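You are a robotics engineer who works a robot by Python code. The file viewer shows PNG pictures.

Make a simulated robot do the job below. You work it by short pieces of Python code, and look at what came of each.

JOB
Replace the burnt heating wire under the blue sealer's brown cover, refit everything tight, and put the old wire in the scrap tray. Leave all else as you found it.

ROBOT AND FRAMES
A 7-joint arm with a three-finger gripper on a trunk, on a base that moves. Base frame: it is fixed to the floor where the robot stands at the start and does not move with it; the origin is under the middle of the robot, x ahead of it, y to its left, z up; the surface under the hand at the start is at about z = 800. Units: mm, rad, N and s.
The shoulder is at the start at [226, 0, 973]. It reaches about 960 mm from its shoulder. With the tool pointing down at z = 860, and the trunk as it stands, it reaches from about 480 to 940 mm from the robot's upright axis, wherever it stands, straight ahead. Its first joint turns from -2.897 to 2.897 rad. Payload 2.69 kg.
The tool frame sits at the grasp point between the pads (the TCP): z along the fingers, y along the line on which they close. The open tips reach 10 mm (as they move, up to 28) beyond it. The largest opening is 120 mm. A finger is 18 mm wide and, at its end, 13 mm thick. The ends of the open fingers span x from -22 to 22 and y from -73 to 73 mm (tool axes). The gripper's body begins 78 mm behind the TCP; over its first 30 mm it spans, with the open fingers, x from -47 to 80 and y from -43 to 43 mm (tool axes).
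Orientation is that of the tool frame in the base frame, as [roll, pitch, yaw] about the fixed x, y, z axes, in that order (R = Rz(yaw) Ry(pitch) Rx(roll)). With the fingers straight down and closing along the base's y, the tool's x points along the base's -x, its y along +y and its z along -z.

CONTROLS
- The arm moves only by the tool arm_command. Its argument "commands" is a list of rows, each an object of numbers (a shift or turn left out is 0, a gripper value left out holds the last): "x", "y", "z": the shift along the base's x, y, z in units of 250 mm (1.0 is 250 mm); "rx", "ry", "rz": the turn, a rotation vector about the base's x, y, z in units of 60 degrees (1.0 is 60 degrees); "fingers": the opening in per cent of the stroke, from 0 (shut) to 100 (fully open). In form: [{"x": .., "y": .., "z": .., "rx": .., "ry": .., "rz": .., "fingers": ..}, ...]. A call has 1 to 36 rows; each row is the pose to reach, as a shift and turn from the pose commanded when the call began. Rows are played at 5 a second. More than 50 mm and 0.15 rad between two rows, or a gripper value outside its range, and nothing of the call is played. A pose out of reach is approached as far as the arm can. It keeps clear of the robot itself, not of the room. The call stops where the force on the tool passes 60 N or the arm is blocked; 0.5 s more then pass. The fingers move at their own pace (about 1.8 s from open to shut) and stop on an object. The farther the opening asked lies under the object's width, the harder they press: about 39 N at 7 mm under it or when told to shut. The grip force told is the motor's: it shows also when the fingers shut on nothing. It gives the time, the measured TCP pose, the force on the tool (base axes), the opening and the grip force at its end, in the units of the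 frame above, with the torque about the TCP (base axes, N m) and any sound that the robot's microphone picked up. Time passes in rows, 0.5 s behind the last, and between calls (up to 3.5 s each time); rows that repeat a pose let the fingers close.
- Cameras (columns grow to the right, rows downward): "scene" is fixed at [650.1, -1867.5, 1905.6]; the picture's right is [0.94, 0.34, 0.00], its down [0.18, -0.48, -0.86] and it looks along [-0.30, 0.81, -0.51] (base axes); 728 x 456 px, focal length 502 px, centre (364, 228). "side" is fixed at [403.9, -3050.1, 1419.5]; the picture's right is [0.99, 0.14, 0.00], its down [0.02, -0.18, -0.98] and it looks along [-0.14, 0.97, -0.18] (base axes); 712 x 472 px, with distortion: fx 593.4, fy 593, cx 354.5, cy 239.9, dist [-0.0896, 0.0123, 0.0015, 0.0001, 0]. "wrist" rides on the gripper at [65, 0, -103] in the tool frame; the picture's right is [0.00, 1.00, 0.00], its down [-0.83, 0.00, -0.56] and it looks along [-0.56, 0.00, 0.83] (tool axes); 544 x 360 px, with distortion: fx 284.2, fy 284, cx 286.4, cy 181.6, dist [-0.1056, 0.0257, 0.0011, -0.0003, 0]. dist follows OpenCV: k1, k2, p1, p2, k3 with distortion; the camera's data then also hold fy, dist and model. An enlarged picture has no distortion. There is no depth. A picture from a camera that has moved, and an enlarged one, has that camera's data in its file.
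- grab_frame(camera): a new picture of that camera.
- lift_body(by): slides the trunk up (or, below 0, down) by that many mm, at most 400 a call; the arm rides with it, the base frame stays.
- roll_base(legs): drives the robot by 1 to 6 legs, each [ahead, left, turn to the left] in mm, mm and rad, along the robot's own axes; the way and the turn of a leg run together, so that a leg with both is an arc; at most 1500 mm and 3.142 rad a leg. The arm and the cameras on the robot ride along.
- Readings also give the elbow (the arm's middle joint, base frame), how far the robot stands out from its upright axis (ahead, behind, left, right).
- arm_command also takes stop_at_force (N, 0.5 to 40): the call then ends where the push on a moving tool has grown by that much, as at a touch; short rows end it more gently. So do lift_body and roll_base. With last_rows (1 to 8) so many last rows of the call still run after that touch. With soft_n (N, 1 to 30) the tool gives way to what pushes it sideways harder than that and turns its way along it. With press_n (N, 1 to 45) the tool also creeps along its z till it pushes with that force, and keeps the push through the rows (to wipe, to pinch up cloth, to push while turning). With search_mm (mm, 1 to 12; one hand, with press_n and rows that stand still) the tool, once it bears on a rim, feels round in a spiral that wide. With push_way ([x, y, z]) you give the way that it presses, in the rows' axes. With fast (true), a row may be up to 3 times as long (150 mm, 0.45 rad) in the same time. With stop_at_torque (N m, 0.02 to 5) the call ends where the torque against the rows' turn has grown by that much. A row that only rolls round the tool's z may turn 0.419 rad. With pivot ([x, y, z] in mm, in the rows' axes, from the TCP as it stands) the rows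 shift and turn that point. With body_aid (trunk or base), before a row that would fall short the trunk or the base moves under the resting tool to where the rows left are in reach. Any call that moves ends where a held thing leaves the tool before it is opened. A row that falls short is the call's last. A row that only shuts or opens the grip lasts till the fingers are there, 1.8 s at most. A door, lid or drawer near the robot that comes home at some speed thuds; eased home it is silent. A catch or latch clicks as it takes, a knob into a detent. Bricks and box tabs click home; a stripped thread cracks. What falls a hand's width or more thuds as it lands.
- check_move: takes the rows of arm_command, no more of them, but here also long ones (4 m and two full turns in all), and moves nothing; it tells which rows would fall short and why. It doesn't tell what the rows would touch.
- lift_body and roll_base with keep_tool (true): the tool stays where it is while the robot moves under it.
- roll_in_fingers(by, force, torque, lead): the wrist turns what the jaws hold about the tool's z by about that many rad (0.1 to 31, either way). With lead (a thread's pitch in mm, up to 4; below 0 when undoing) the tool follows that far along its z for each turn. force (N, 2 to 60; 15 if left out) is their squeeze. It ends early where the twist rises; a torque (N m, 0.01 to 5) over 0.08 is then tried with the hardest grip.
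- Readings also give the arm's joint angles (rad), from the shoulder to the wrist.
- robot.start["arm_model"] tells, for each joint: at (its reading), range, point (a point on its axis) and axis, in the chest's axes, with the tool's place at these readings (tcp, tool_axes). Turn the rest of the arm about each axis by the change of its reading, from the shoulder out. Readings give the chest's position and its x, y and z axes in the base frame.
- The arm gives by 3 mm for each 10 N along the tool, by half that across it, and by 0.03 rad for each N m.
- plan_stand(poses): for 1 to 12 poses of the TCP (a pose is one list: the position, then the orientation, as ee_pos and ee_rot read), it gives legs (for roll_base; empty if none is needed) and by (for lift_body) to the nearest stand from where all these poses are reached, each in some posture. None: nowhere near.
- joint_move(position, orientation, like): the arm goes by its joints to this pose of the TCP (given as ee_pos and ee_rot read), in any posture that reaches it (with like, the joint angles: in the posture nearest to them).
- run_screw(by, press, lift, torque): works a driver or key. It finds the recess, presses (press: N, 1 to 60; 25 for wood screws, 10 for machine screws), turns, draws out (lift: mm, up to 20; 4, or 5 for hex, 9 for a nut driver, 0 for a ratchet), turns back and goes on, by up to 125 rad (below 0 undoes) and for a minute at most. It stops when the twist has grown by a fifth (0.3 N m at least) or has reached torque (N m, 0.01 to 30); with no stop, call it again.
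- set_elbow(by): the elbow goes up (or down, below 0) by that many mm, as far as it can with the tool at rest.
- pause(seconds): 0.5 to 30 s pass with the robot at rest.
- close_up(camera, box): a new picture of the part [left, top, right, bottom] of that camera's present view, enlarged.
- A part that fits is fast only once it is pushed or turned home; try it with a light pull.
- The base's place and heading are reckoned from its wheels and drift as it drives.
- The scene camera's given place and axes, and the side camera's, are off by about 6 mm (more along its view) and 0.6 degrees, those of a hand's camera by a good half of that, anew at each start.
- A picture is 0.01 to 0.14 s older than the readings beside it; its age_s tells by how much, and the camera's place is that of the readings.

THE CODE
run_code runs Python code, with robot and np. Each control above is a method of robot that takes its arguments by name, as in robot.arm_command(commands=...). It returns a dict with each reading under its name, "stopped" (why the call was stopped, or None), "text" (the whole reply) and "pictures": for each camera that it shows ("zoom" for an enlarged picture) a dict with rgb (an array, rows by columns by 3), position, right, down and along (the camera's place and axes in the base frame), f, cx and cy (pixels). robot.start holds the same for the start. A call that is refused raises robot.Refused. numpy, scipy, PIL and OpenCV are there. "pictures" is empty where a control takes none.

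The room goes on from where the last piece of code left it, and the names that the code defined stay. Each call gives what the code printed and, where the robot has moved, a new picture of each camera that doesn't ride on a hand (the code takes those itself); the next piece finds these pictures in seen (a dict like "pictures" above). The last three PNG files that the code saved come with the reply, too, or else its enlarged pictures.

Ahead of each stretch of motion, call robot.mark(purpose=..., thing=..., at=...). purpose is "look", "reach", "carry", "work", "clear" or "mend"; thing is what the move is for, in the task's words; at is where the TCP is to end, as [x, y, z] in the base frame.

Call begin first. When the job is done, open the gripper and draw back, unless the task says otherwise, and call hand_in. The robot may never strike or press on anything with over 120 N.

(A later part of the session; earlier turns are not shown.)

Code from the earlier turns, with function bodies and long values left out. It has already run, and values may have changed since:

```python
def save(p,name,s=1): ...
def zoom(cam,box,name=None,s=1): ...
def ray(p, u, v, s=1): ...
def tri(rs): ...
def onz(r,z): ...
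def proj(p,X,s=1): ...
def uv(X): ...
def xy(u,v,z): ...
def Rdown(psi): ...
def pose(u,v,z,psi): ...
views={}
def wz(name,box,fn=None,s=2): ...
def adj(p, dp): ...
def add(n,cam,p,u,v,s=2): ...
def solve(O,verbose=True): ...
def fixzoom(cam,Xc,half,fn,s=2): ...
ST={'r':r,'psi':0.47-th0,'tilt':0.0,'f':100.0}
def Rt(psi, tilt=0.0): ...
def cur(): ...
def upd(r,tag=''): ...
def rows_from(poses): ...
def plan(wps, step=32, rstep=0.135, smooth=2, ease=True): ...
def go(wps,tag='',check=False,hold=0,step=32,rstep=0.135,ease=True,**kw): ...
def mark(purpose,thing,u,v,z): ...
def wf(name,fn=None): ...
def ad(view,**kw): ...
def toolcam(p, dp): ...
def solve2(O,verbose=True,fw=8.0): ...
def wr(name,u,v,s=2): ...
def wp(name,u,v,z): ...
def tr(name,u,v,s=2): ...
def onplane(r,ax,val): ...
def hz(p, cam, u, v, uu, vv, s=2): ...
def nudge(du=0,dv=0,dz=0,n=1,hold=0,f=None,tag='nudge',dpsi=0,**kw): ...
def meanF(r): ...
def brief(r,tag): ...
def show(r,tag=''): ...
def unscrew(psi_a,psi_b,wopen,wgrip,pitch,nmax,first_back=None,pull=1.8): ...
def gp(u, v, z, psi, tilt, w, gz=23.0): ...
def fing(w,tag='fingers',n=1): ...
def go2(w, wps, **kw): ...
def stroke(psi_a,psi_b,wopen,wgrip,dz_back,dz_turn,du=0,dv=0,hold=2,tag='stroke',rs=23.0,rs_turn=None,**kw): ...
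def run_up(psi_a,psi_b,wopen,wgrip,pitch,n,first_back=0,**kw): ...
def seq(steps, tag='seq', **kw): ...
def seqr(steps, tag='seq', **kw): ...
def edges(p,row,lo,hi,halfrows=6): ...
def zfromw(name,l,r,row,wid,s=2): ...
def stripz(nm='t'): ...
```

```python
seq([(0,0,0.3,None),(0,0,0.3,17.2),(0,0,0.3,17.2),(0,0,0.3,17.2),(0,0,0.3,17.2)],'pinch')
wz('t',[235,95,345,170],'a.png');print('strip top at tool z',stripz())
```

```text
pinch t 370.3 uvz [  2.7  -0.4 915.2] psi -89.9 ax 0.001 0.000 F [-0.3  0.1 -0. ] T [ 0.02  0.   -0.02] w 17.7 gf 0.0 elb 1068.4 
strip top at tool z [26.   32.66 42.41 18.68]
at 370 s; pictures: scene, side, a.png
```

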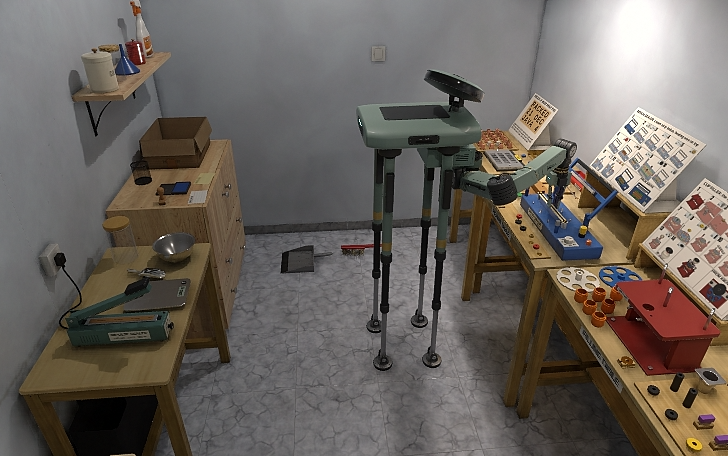

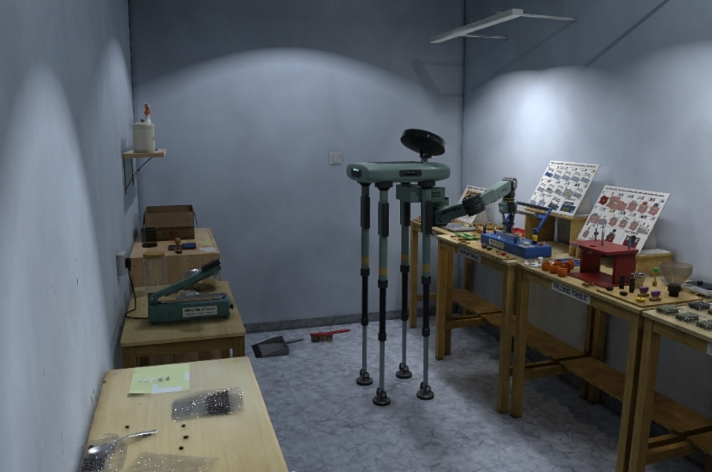

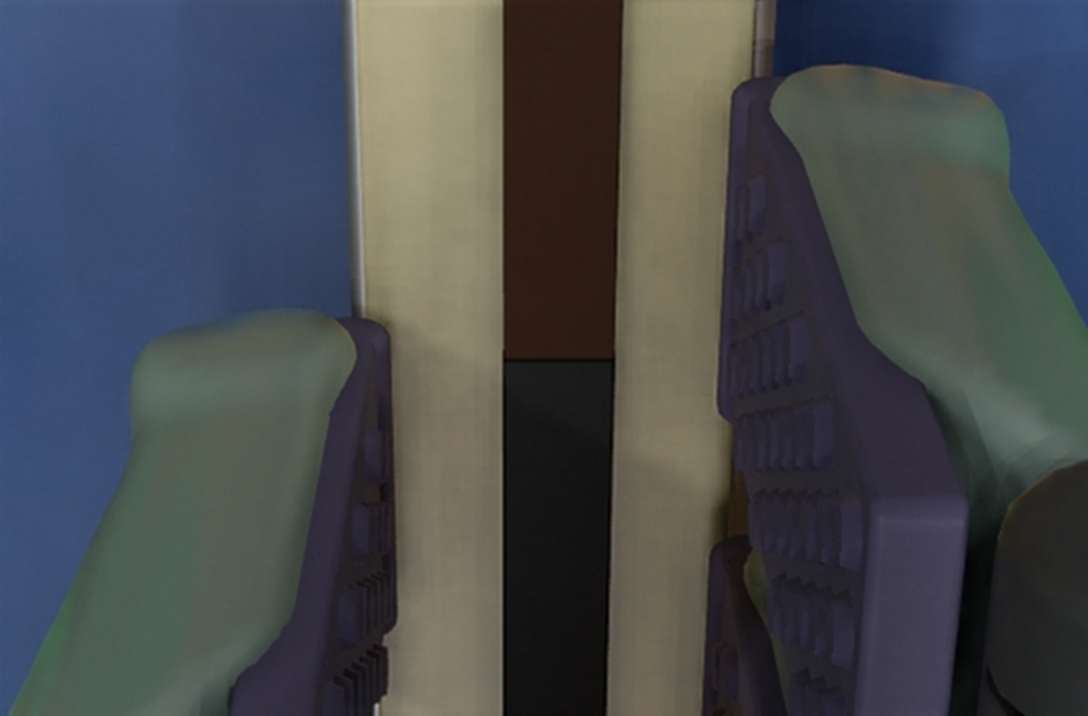

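```python
mark('reach','anvil under the cream strip',2.7,-0.5,904)
seq([(0,0,1,27),(0,0,1,27),(0,0,-3,27),(0,0,-7,27),(0,0,-11,27),(0,0,-11,27)],'down',stop_at_force=6)
assert not ST['r']['stopped']
seq([(0,0,0,16),(0,0,0,16),(0,0,0,16)],'grip')
wz('Z1',[235,95,345,170],'a.png');wz('Z2',[230,60,350,320],'b.png')
```

```text
down t 371.9 uvz [  2.2  -0.6 904.8] psi -89.9 ax 0.001 0.000 F [-0.2 -0.5  0.3] T [ 0.   -0.02  0.02] w 26.4 gf 0.1 elb 1062.3 
grip t 373.3 uvz [  2.4  -0.5 904.6] psi -89.9 ax -0.001 -0.000 F [0.2 0.  0.1] T [ 0.02  0.   -0.02] w 21.9 gf 30.0 elb 1062.3
at 373 s; pictures: scene, side, a.png, b.png
```

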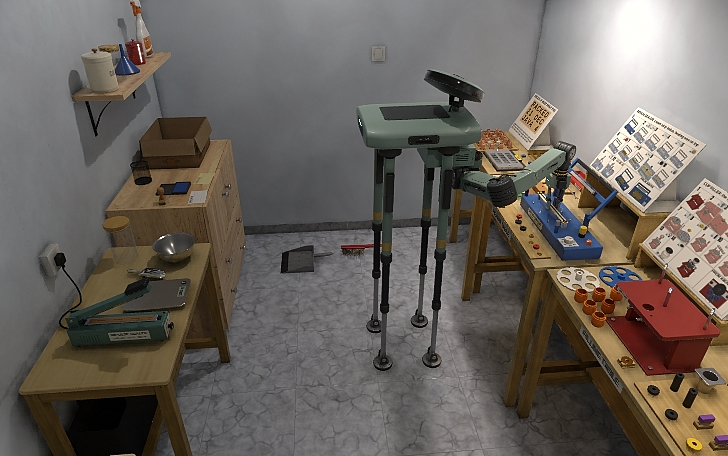

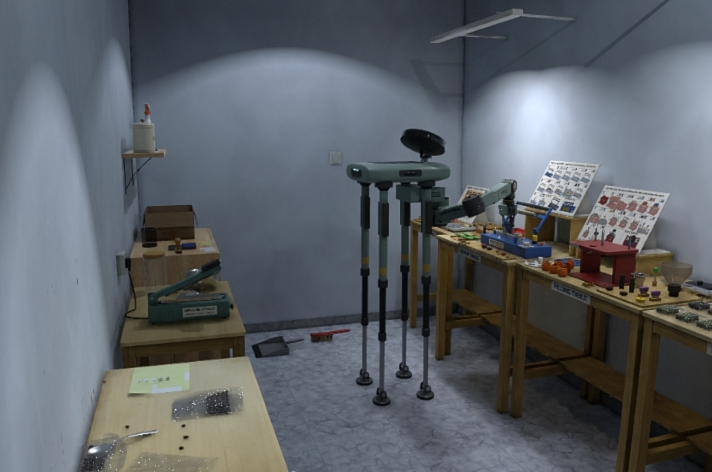

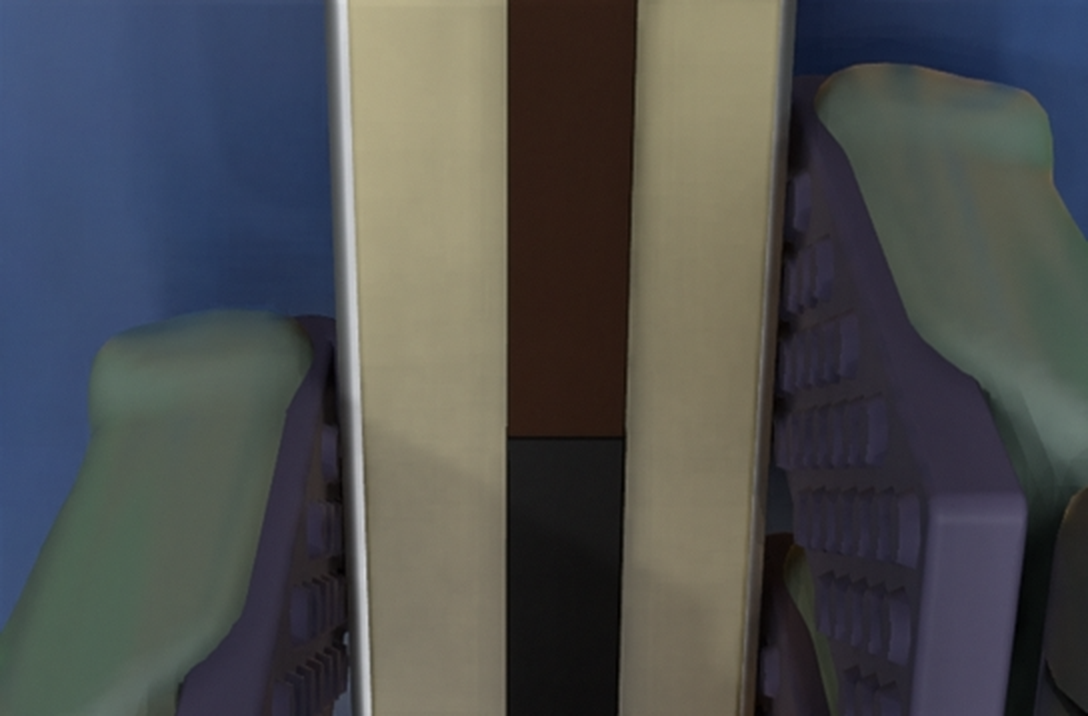

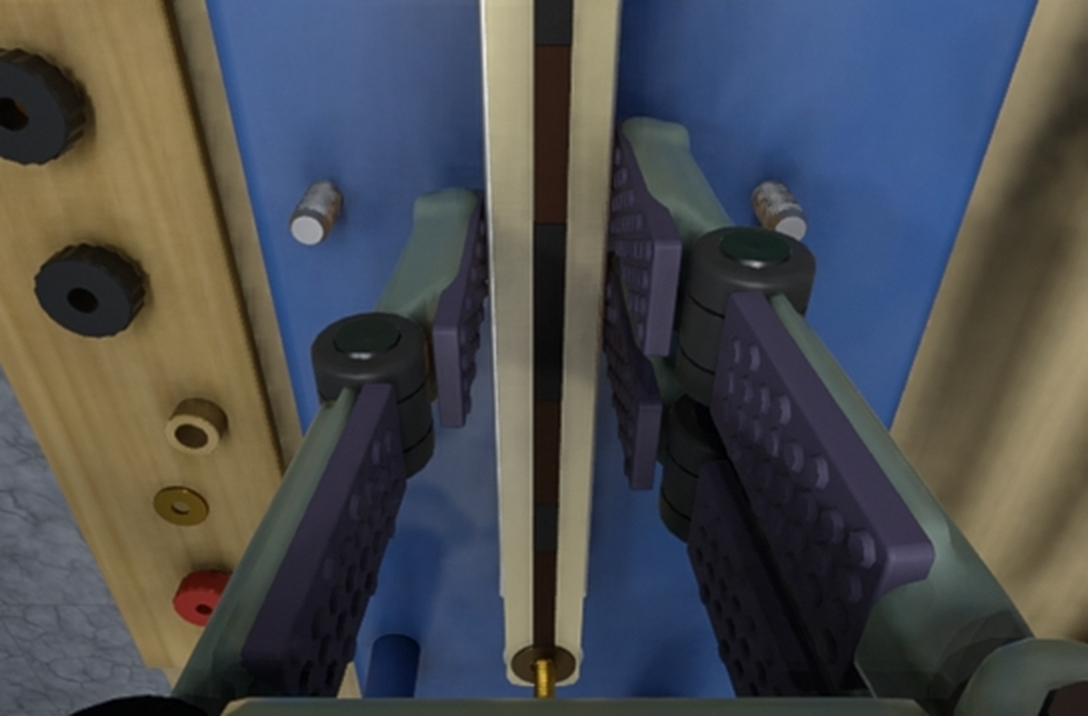

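```python
print(cur())
wf('R0','a.png')
fixzoom('side',xy(2,0,890),22,'b.png')
fixzoom('scene',xy(2,0,890),30,'c.png')
```

```text
(array([772.7, 161.6, 904.6]), Rotation.from_matrix(array([[-0.43,  0.91, -0.  ],
                            [ 0.91,  0.43, -0.  ],
                            [ 0.  , -0.  , -1.  ]])))
at 373 s; pictures: a.png, b.png, c.png
```

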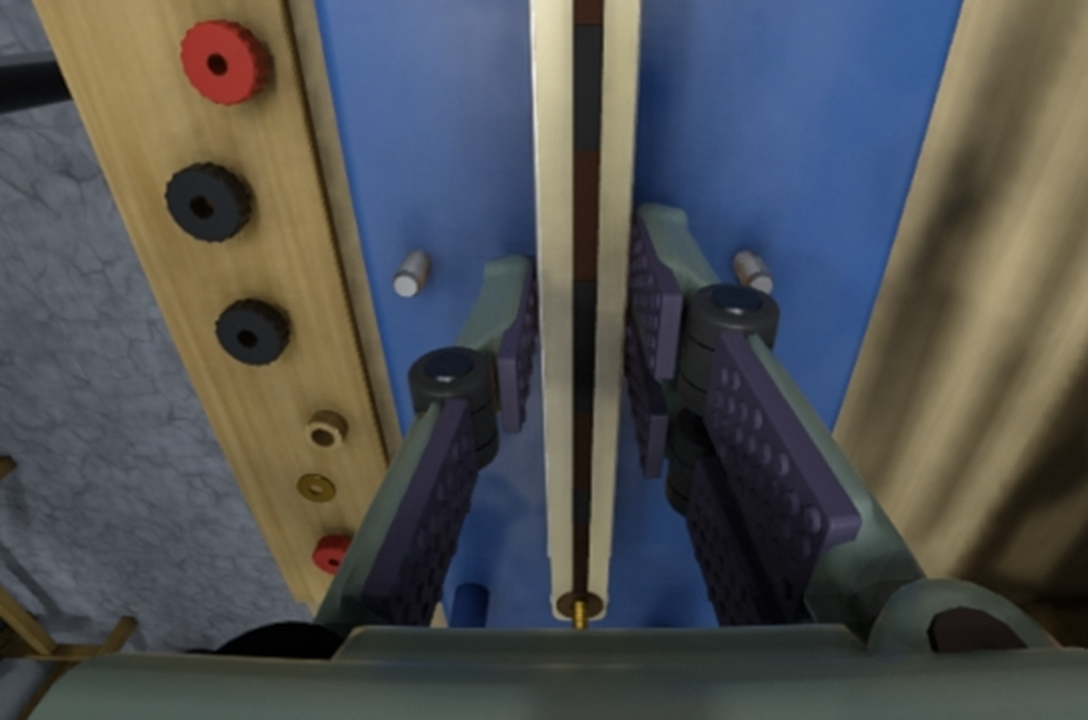

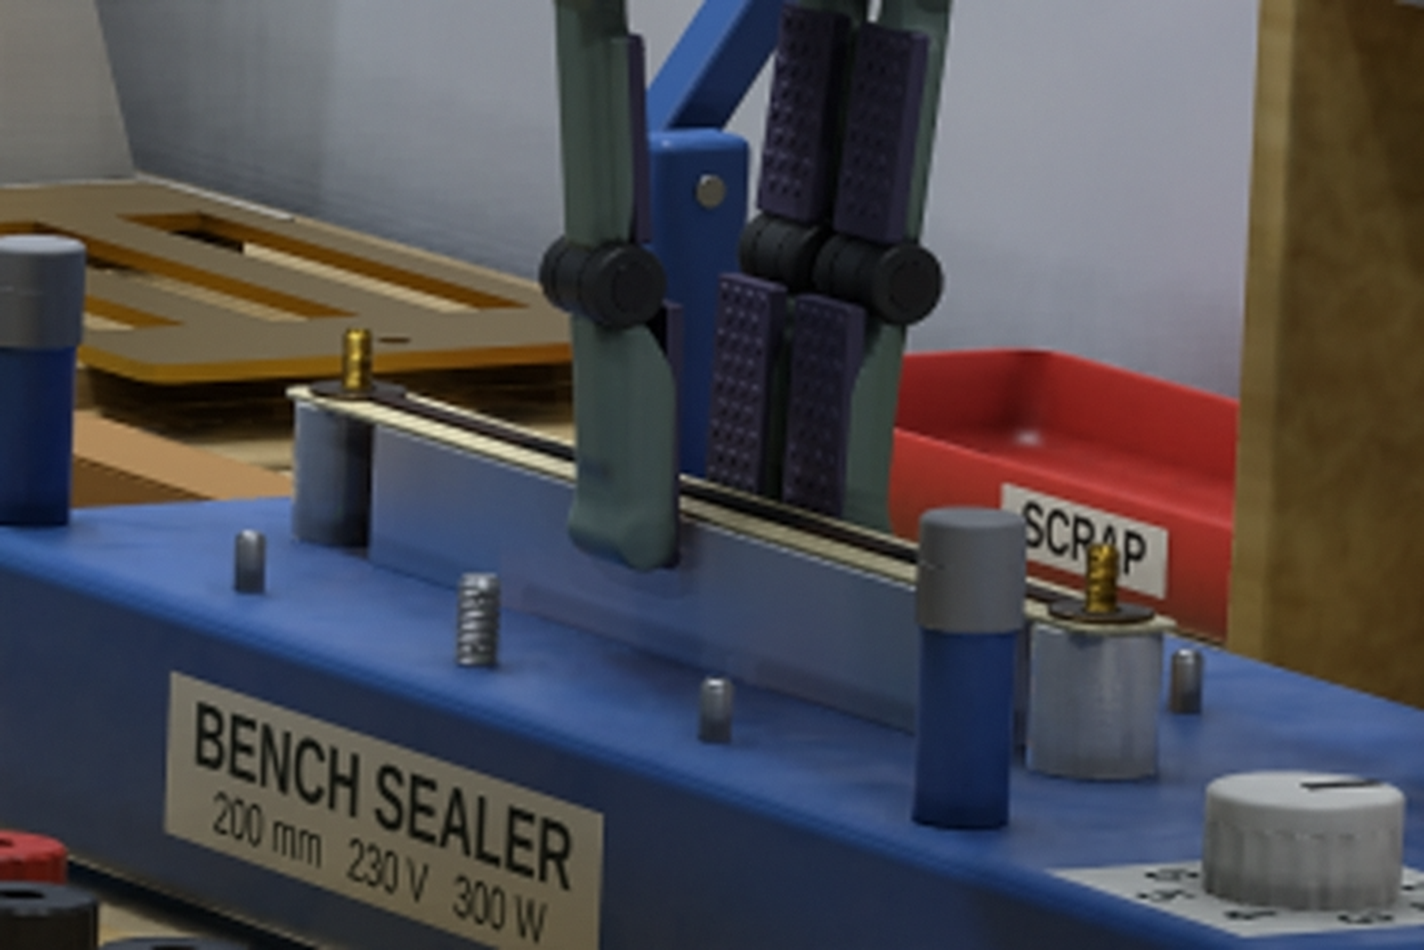

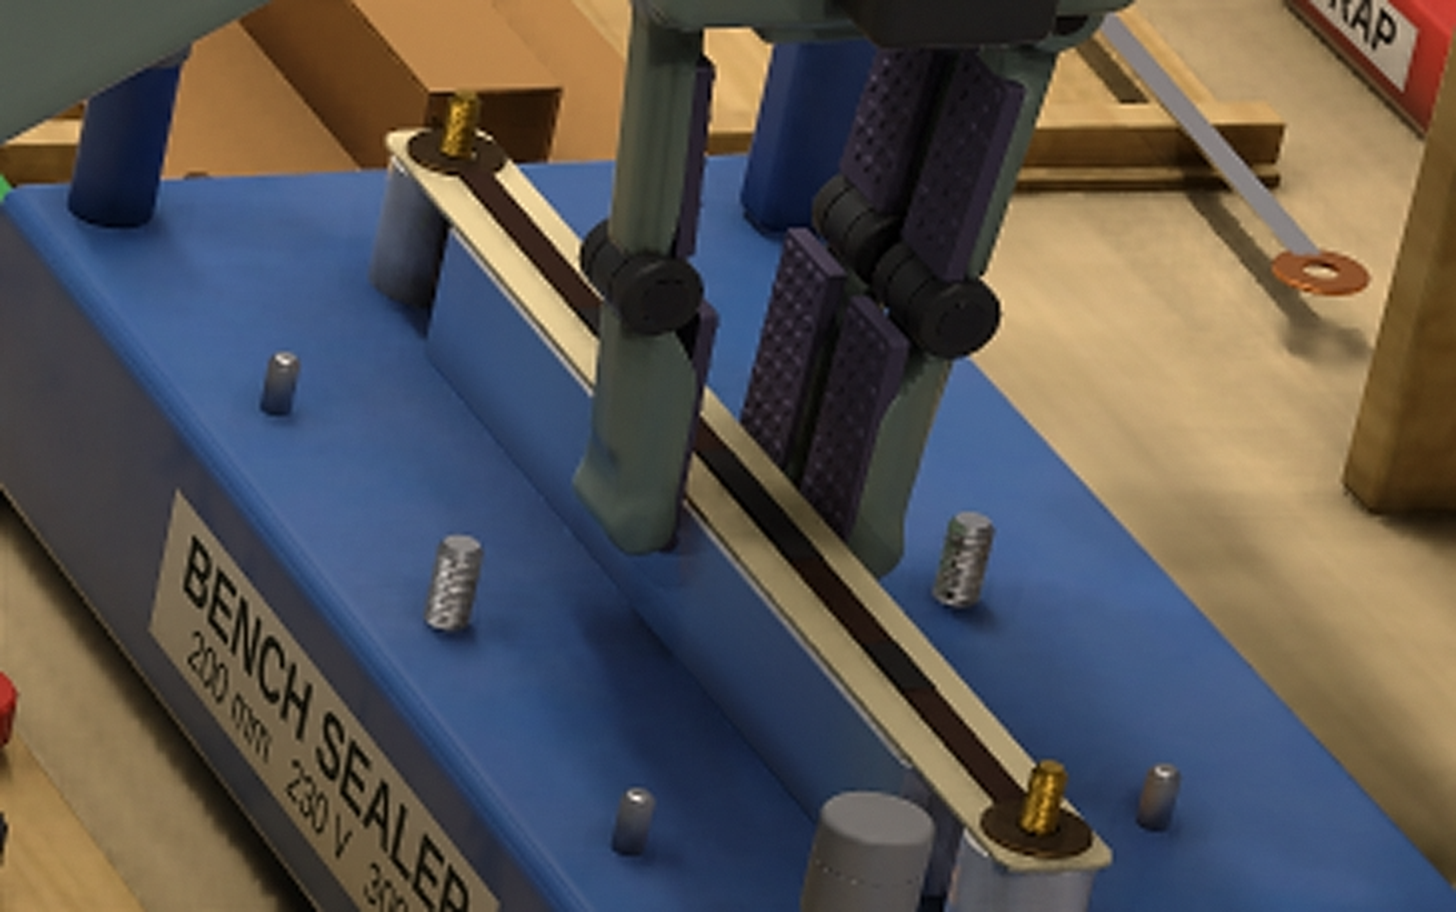

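```python
mark('work','anvil with strip and old wire',2.4,-0.5,921.6)
r=nudge(dz=17,n=6,hold=2,tag='lift anvil',stop_at_force=12)
print(r['text'][:900])
wf('R1','a.png')
fixzoom('side',xy(2,0,890),22,'b.png')
fixzoom('scene',xy(2,0,890),30,'c.png')
```

```text
lift anvil t 375.1 uvz [  2.    0.7 921.2] psi -89.9 ax 0.001 0.000 F [-0.1  0.2 -3. ] T [ 0.01 -0.04  0.  ] w 21.9 gf 30.1 elb 1072.5 
clock: 375.1
ee_pos: [771.8, 162.5, 921.2]
ee_rot: [3.141, 0.0, 2.01]
contact_force: [1.0, -0.1, -3.0]
mean force: [-0.19, 0.09, -3.01]
ft_torque: [0.02, -0.03, 0.0]
gripper_width: 21.9
gripper_force: 30.1
joint angles: [1.583, 1.833, -1.18, 2.079, -1.145, 1.768, -0.949]
elbow: [573.6, -128.7, 1072.5]
joints allow a turn about the tool's z of: [0.698, -2.094]
trunk travel left (down, up): [-542.0, 71.0]
robot x, y, heading: [194.6, 62.8, 0.47]
stands out: [614.0, 306.0, 306.0, 419.0]
chest position: [302.2, 120.5, 965.4]
chest axes: [[0.8915, 0.4529, -0.0002], [-0.4529, 0.8915, 0.0001], [0.0002, 0.0, 1.0]]
at 375 s; pictures: scene, side, a.png, b.png, c.png
```

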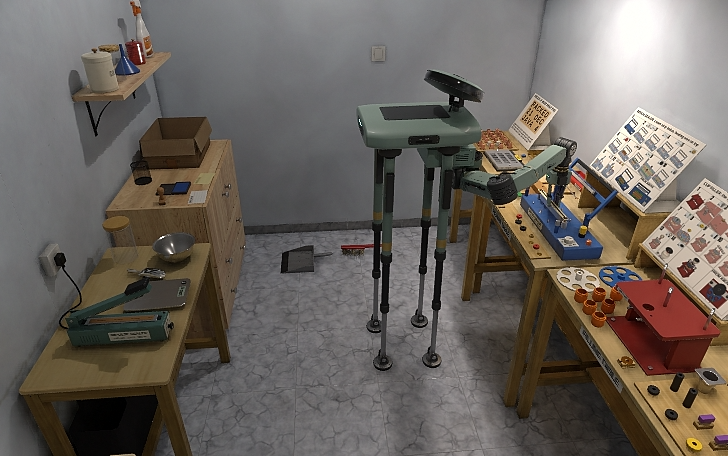

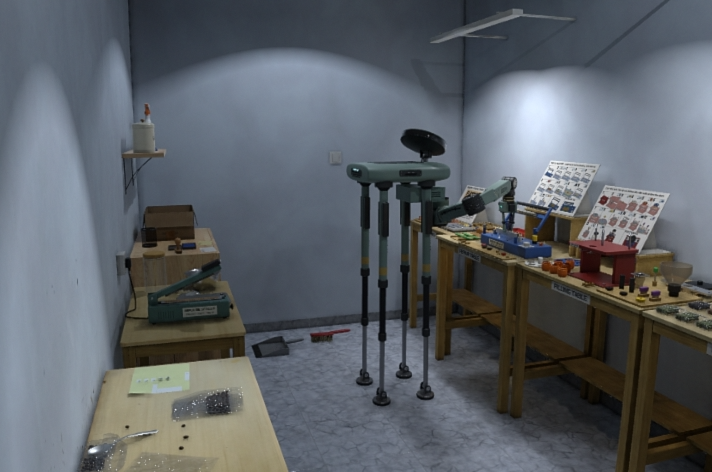

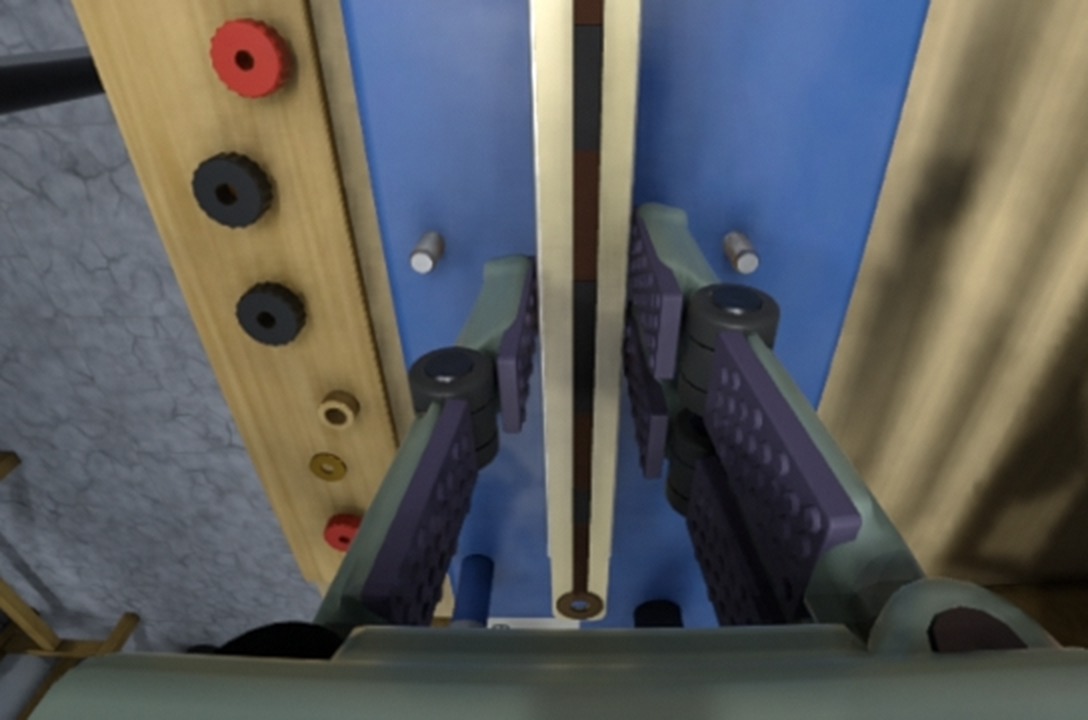

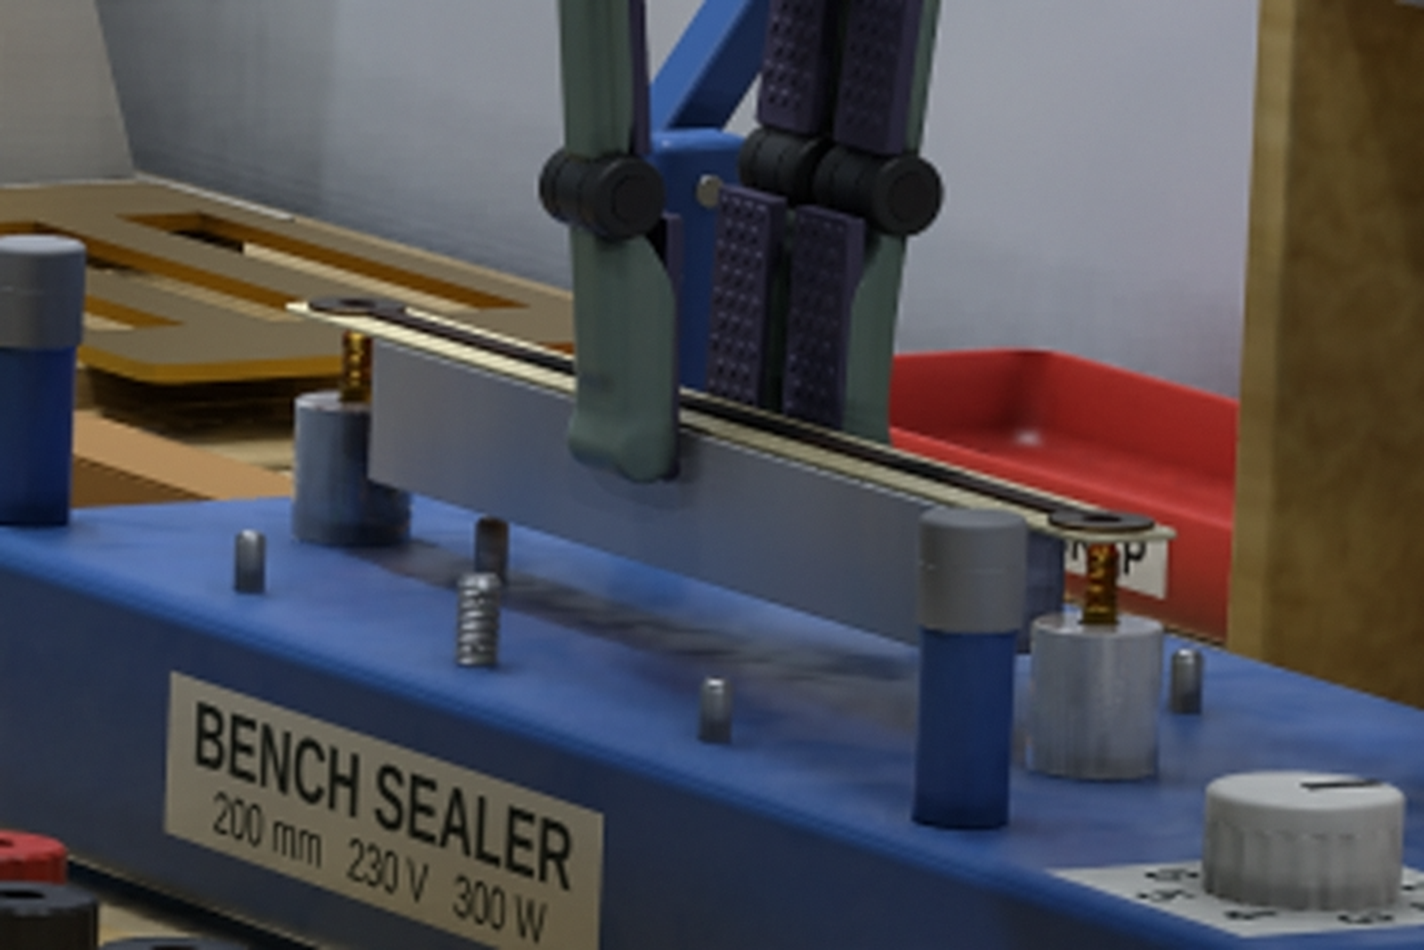

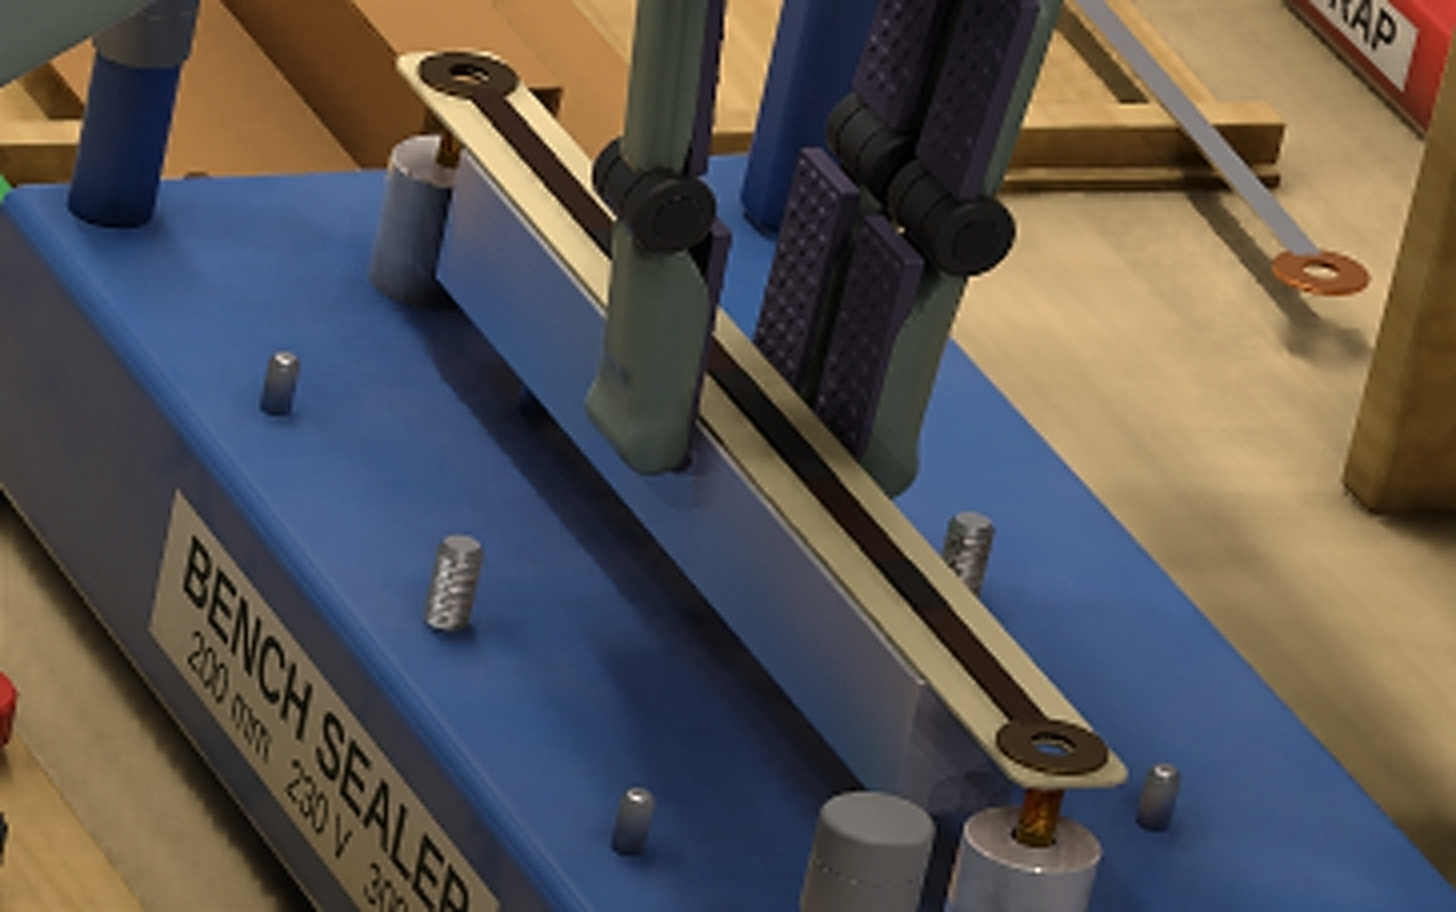

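```python
fixzoom('side',xy(2,60,872),8,'b.png')
print(views['R0'].keys())
```

```text
dict_keys(['position', 'right', 'down', 'along', 'f', 'cx', 'cy', 'fy', 'dist', 'model', 'age_s', 'rgb', 'tcp'])
at 375 s; pictures: b.png
```

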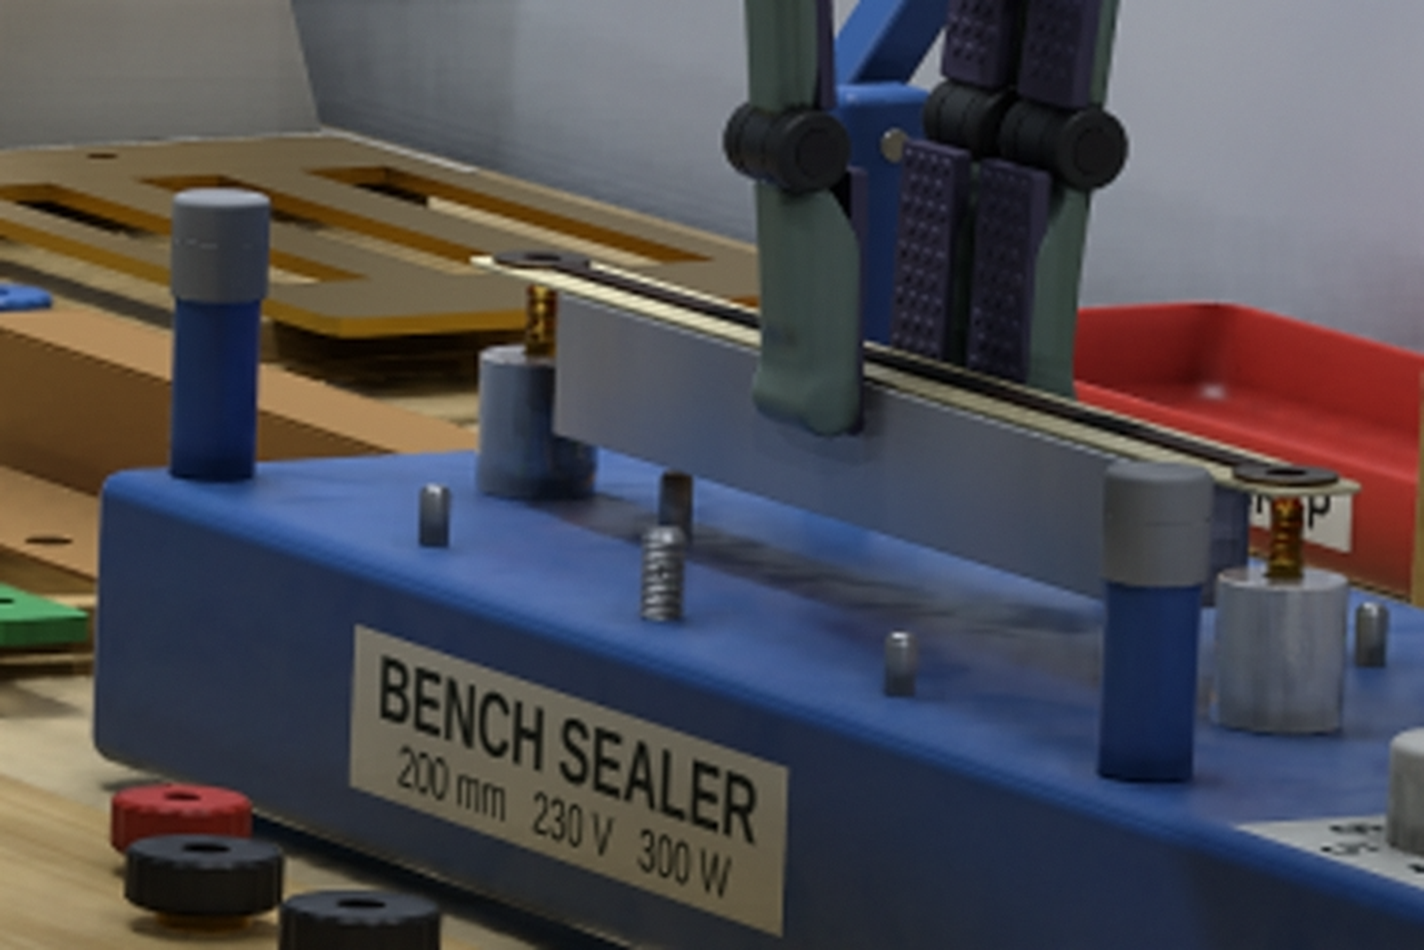

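```python
import cv2
from PIL import Image
im=np.array(Image.open('b.png'))
c=im[440:640,400:720]
c=cv2.resize(c,None,fx=4,fy=4,interpolation=cv2.INTER_CUBIC)
c=np.clip((c/255.)**0.7*255,0,255).astype(np.uint8)
Image.fromarray(c).save('c.png')
def blob(name,px,py,rad=9):
    g=views[name]['rgb'].astype(float);x,y=int(px/2),int(py/2)
    s=g[y-rad:y+rad+1,x-rad:x+rad+1].min(axis=2)
    s=cv2.resize(s,None,fx=8,fy=8,interpolation=cv2.INTER_CUBIC)
    t=0.5*(np.percentile(s,97)+np.percentile(s,75))
    n,l,st,ce=cv2.connectedComponentsWithStats((s>t).astype(np.uint8))
    k=1+np.argmax(st[1:,4]);cx,cy=(ce[k]+0.5)/8
    return 2*(x-rad+cx),2*(y-rad+cy),st[k,4]/64
def studs(name,a,b):
    A=blob(name,*a);B=blob(name,*b)
    ra=tr(name,A[0],A[1]);rb=tr(name,B[0],B[1])
    pa=onplane(ra,2,50.);pb=onplane(rb,2,50.)
    k=94.2/np.linalg.norm(pa-pb);z=ra[0][2]+(50-ra[0][2])*k
    pa=onplane(ra,2,z);pb=onplane(rb,2,z);m=(pa+pb)/2
    print(name,np.round(A,1),np.round(B,1),'mid',np.round(m,2),'yaw',round(np.degrees(np.arctan2(pb[0]-pa[0],pb[1]-pa[1])),2))
    return m
studs('R0',(406,286),(759,283));studs('R1',(422,263),(746,262))
```

```text
R0 [405.7 286.5  72.5] [762.9 284.1  47.4] mid [-0.07  0.48 30.83] yaw 0.46
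R1 [421.7 262.9  67.7] [747.6 263.4  61.8] mid [-1.04  0.91 47.32] yaw -0.05
at 375 s; pictures: c.png
```

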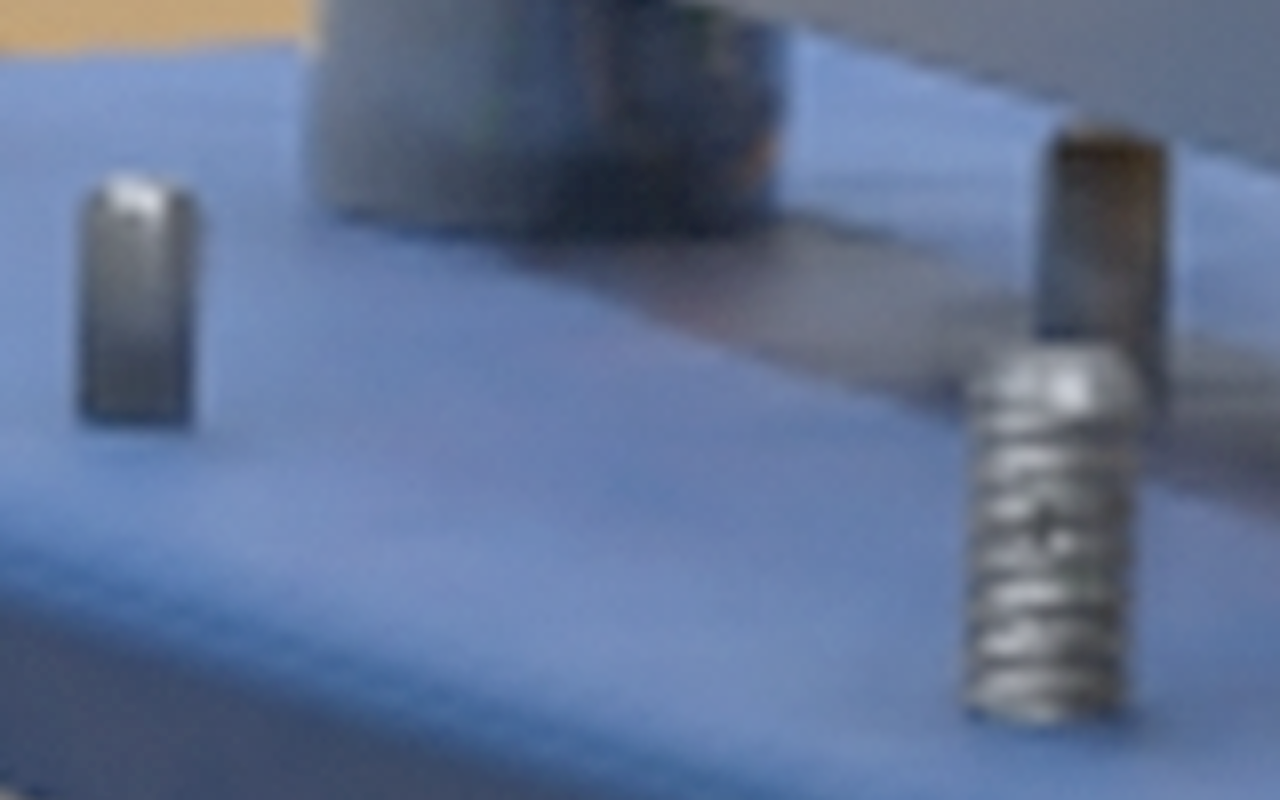

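```python
mark('work','strip with old wire, slid along the anvil',-45,-35,924.7)
st=[(-2,0,2.5,None),(-10,0,3.6,None),(-22,0,3.6,None),(-34,-1,3.6,None),(-43,-3,3.6,None),(-47,-8,3.6,None),(-47.2,-15,3.6,None),(-47.2,-22,3.6,None),(-47.2,-29,3.6,None),(-47.2,-34,3.6,None),(-47.2,-35.6,3.6,None),(-47.2,-35.6,3.6,None)]
r=seq(st,'slide strip',stop_at_force=5)
print(r['stopped'])
wf('R2','a.png')
fixzoom('side',xy(-30,-20,890),24,'b.png')
fixzoom('scene',xy(-30,-20,890),32,'c.png')
```

```text
slide strip t 378.9 uvz [-45.1 -35.6 925.3] psi -89.9 ax 0.001 0.000 F [ 0.1 -0.4 -2.7] T [-0.04  0.02 -0.02] w 21.9 gf 30.4 elb 1077.5 
None
at 379 s; pictures: scene, side, a.png, b.png, c.png
```

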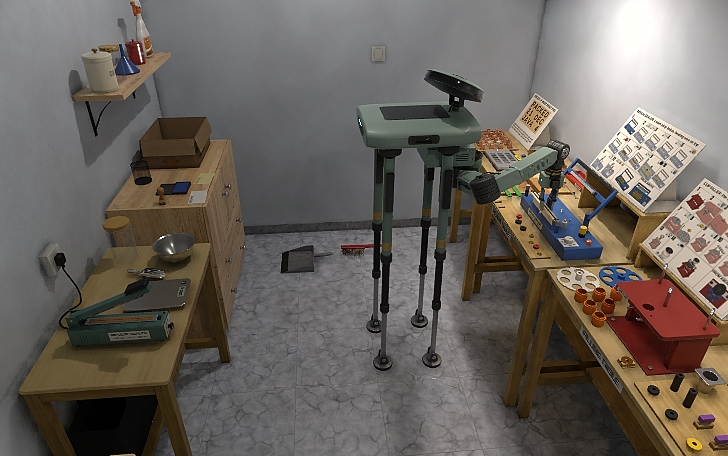

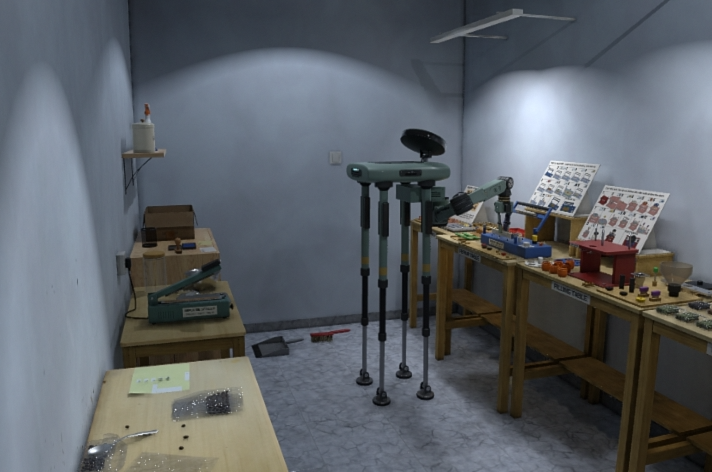

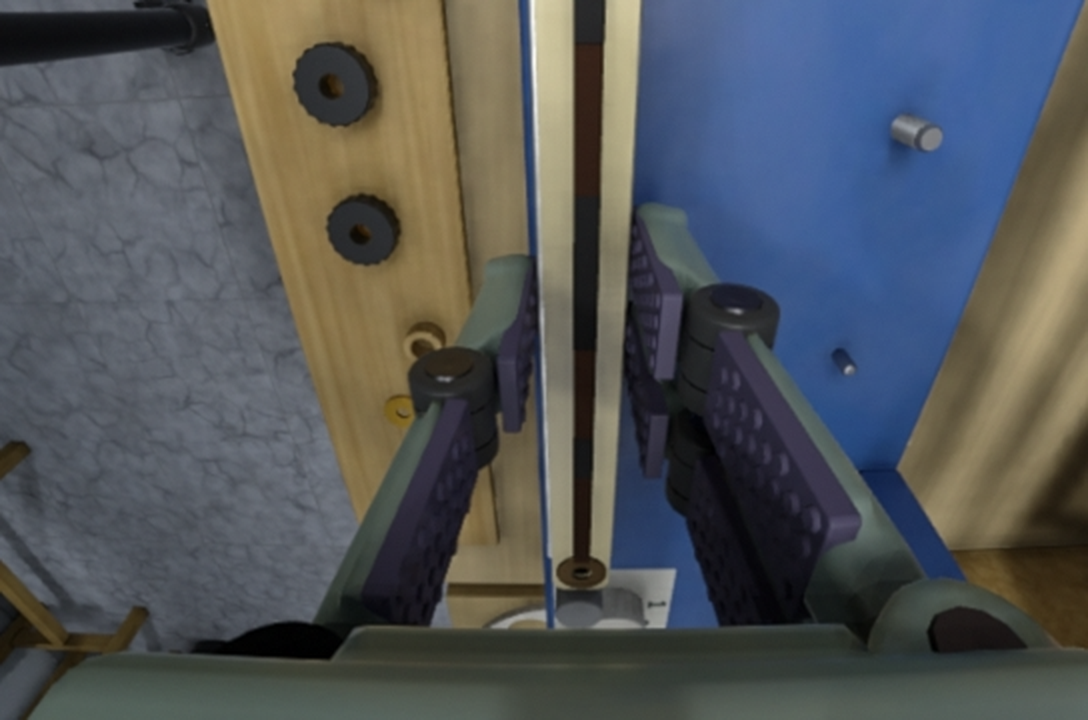

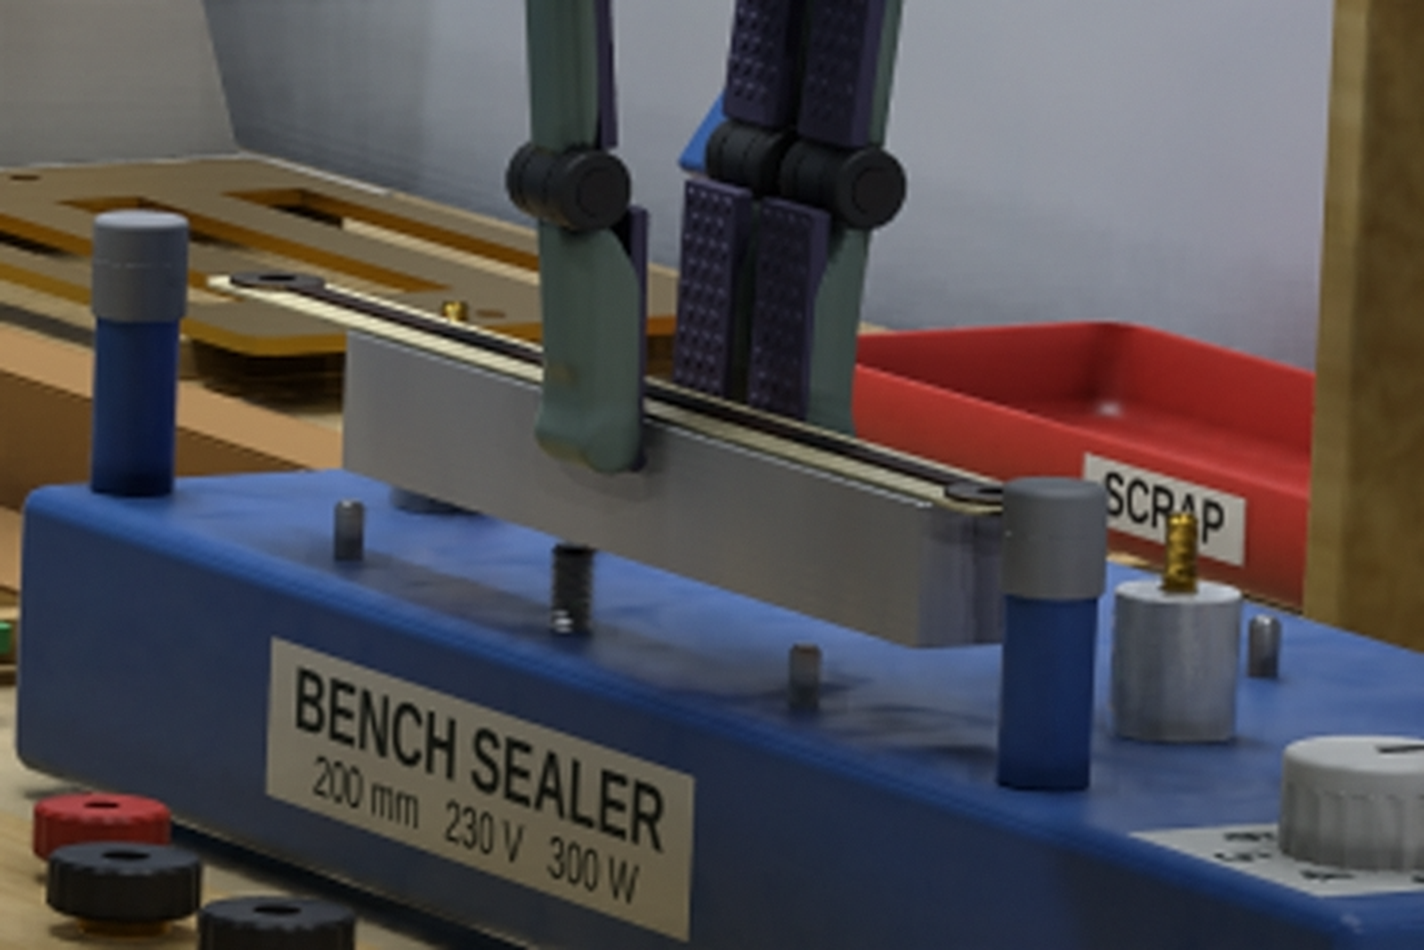

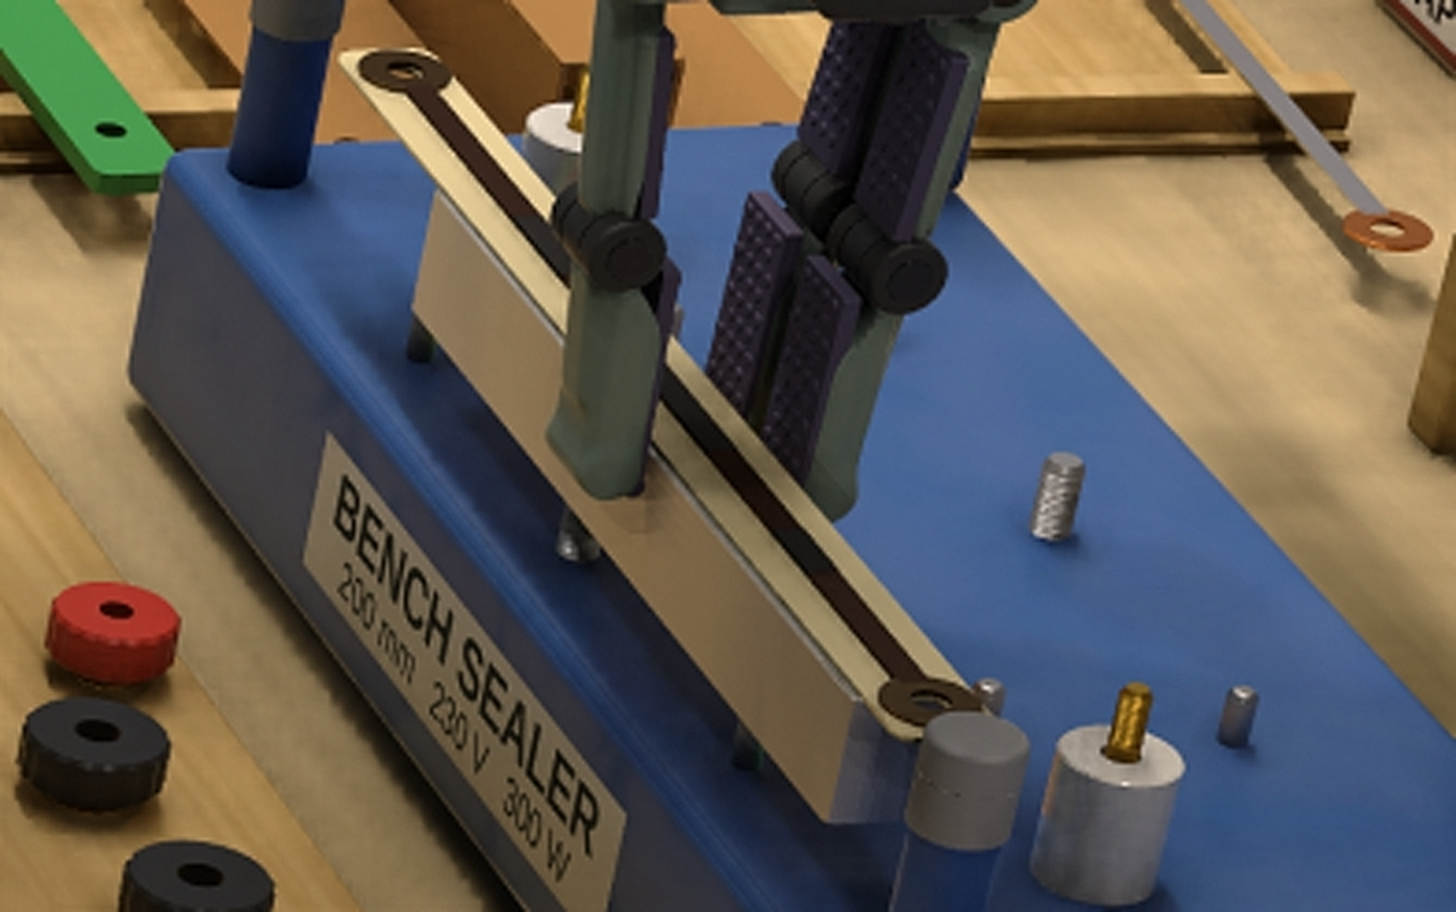

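```python
mark('carry','anvil back onto its pins',2.4,-0.5,904.6)
st=[(0,5,0,None),(1,16,0,None),(6,27,0,None),(16,33,0,None),(29,35,0,None),(40,35.2,-1.5,None),(46,35.2,-3.5,None),(47.4,35.2,-4.5,None),(47.4,35.2,-4.5,None)]
r=seq(st,'anvil back')
wf('R3','a.png')
studs('R3',(420,266),(748,266))
fixzoom('side',xy(2,0,890),22,'b.png')
```

```text
anvil back t 380.8 uvz [  2.9  -1.6 920.6] psi -89.9 ax -0.001 -0.000 F [-0.1  0.4 -2.6] T [ 0.   -0.02  0.02] w 21.9 gf 29.9 elb 1091.4 
R3 [418.7 259.9  71.2] [745.2 260.5  69.1] mid [-0.19  0.12 47.47] yaw -0.08
at 381 s; pictures: scene, side, a.png, b.png
```

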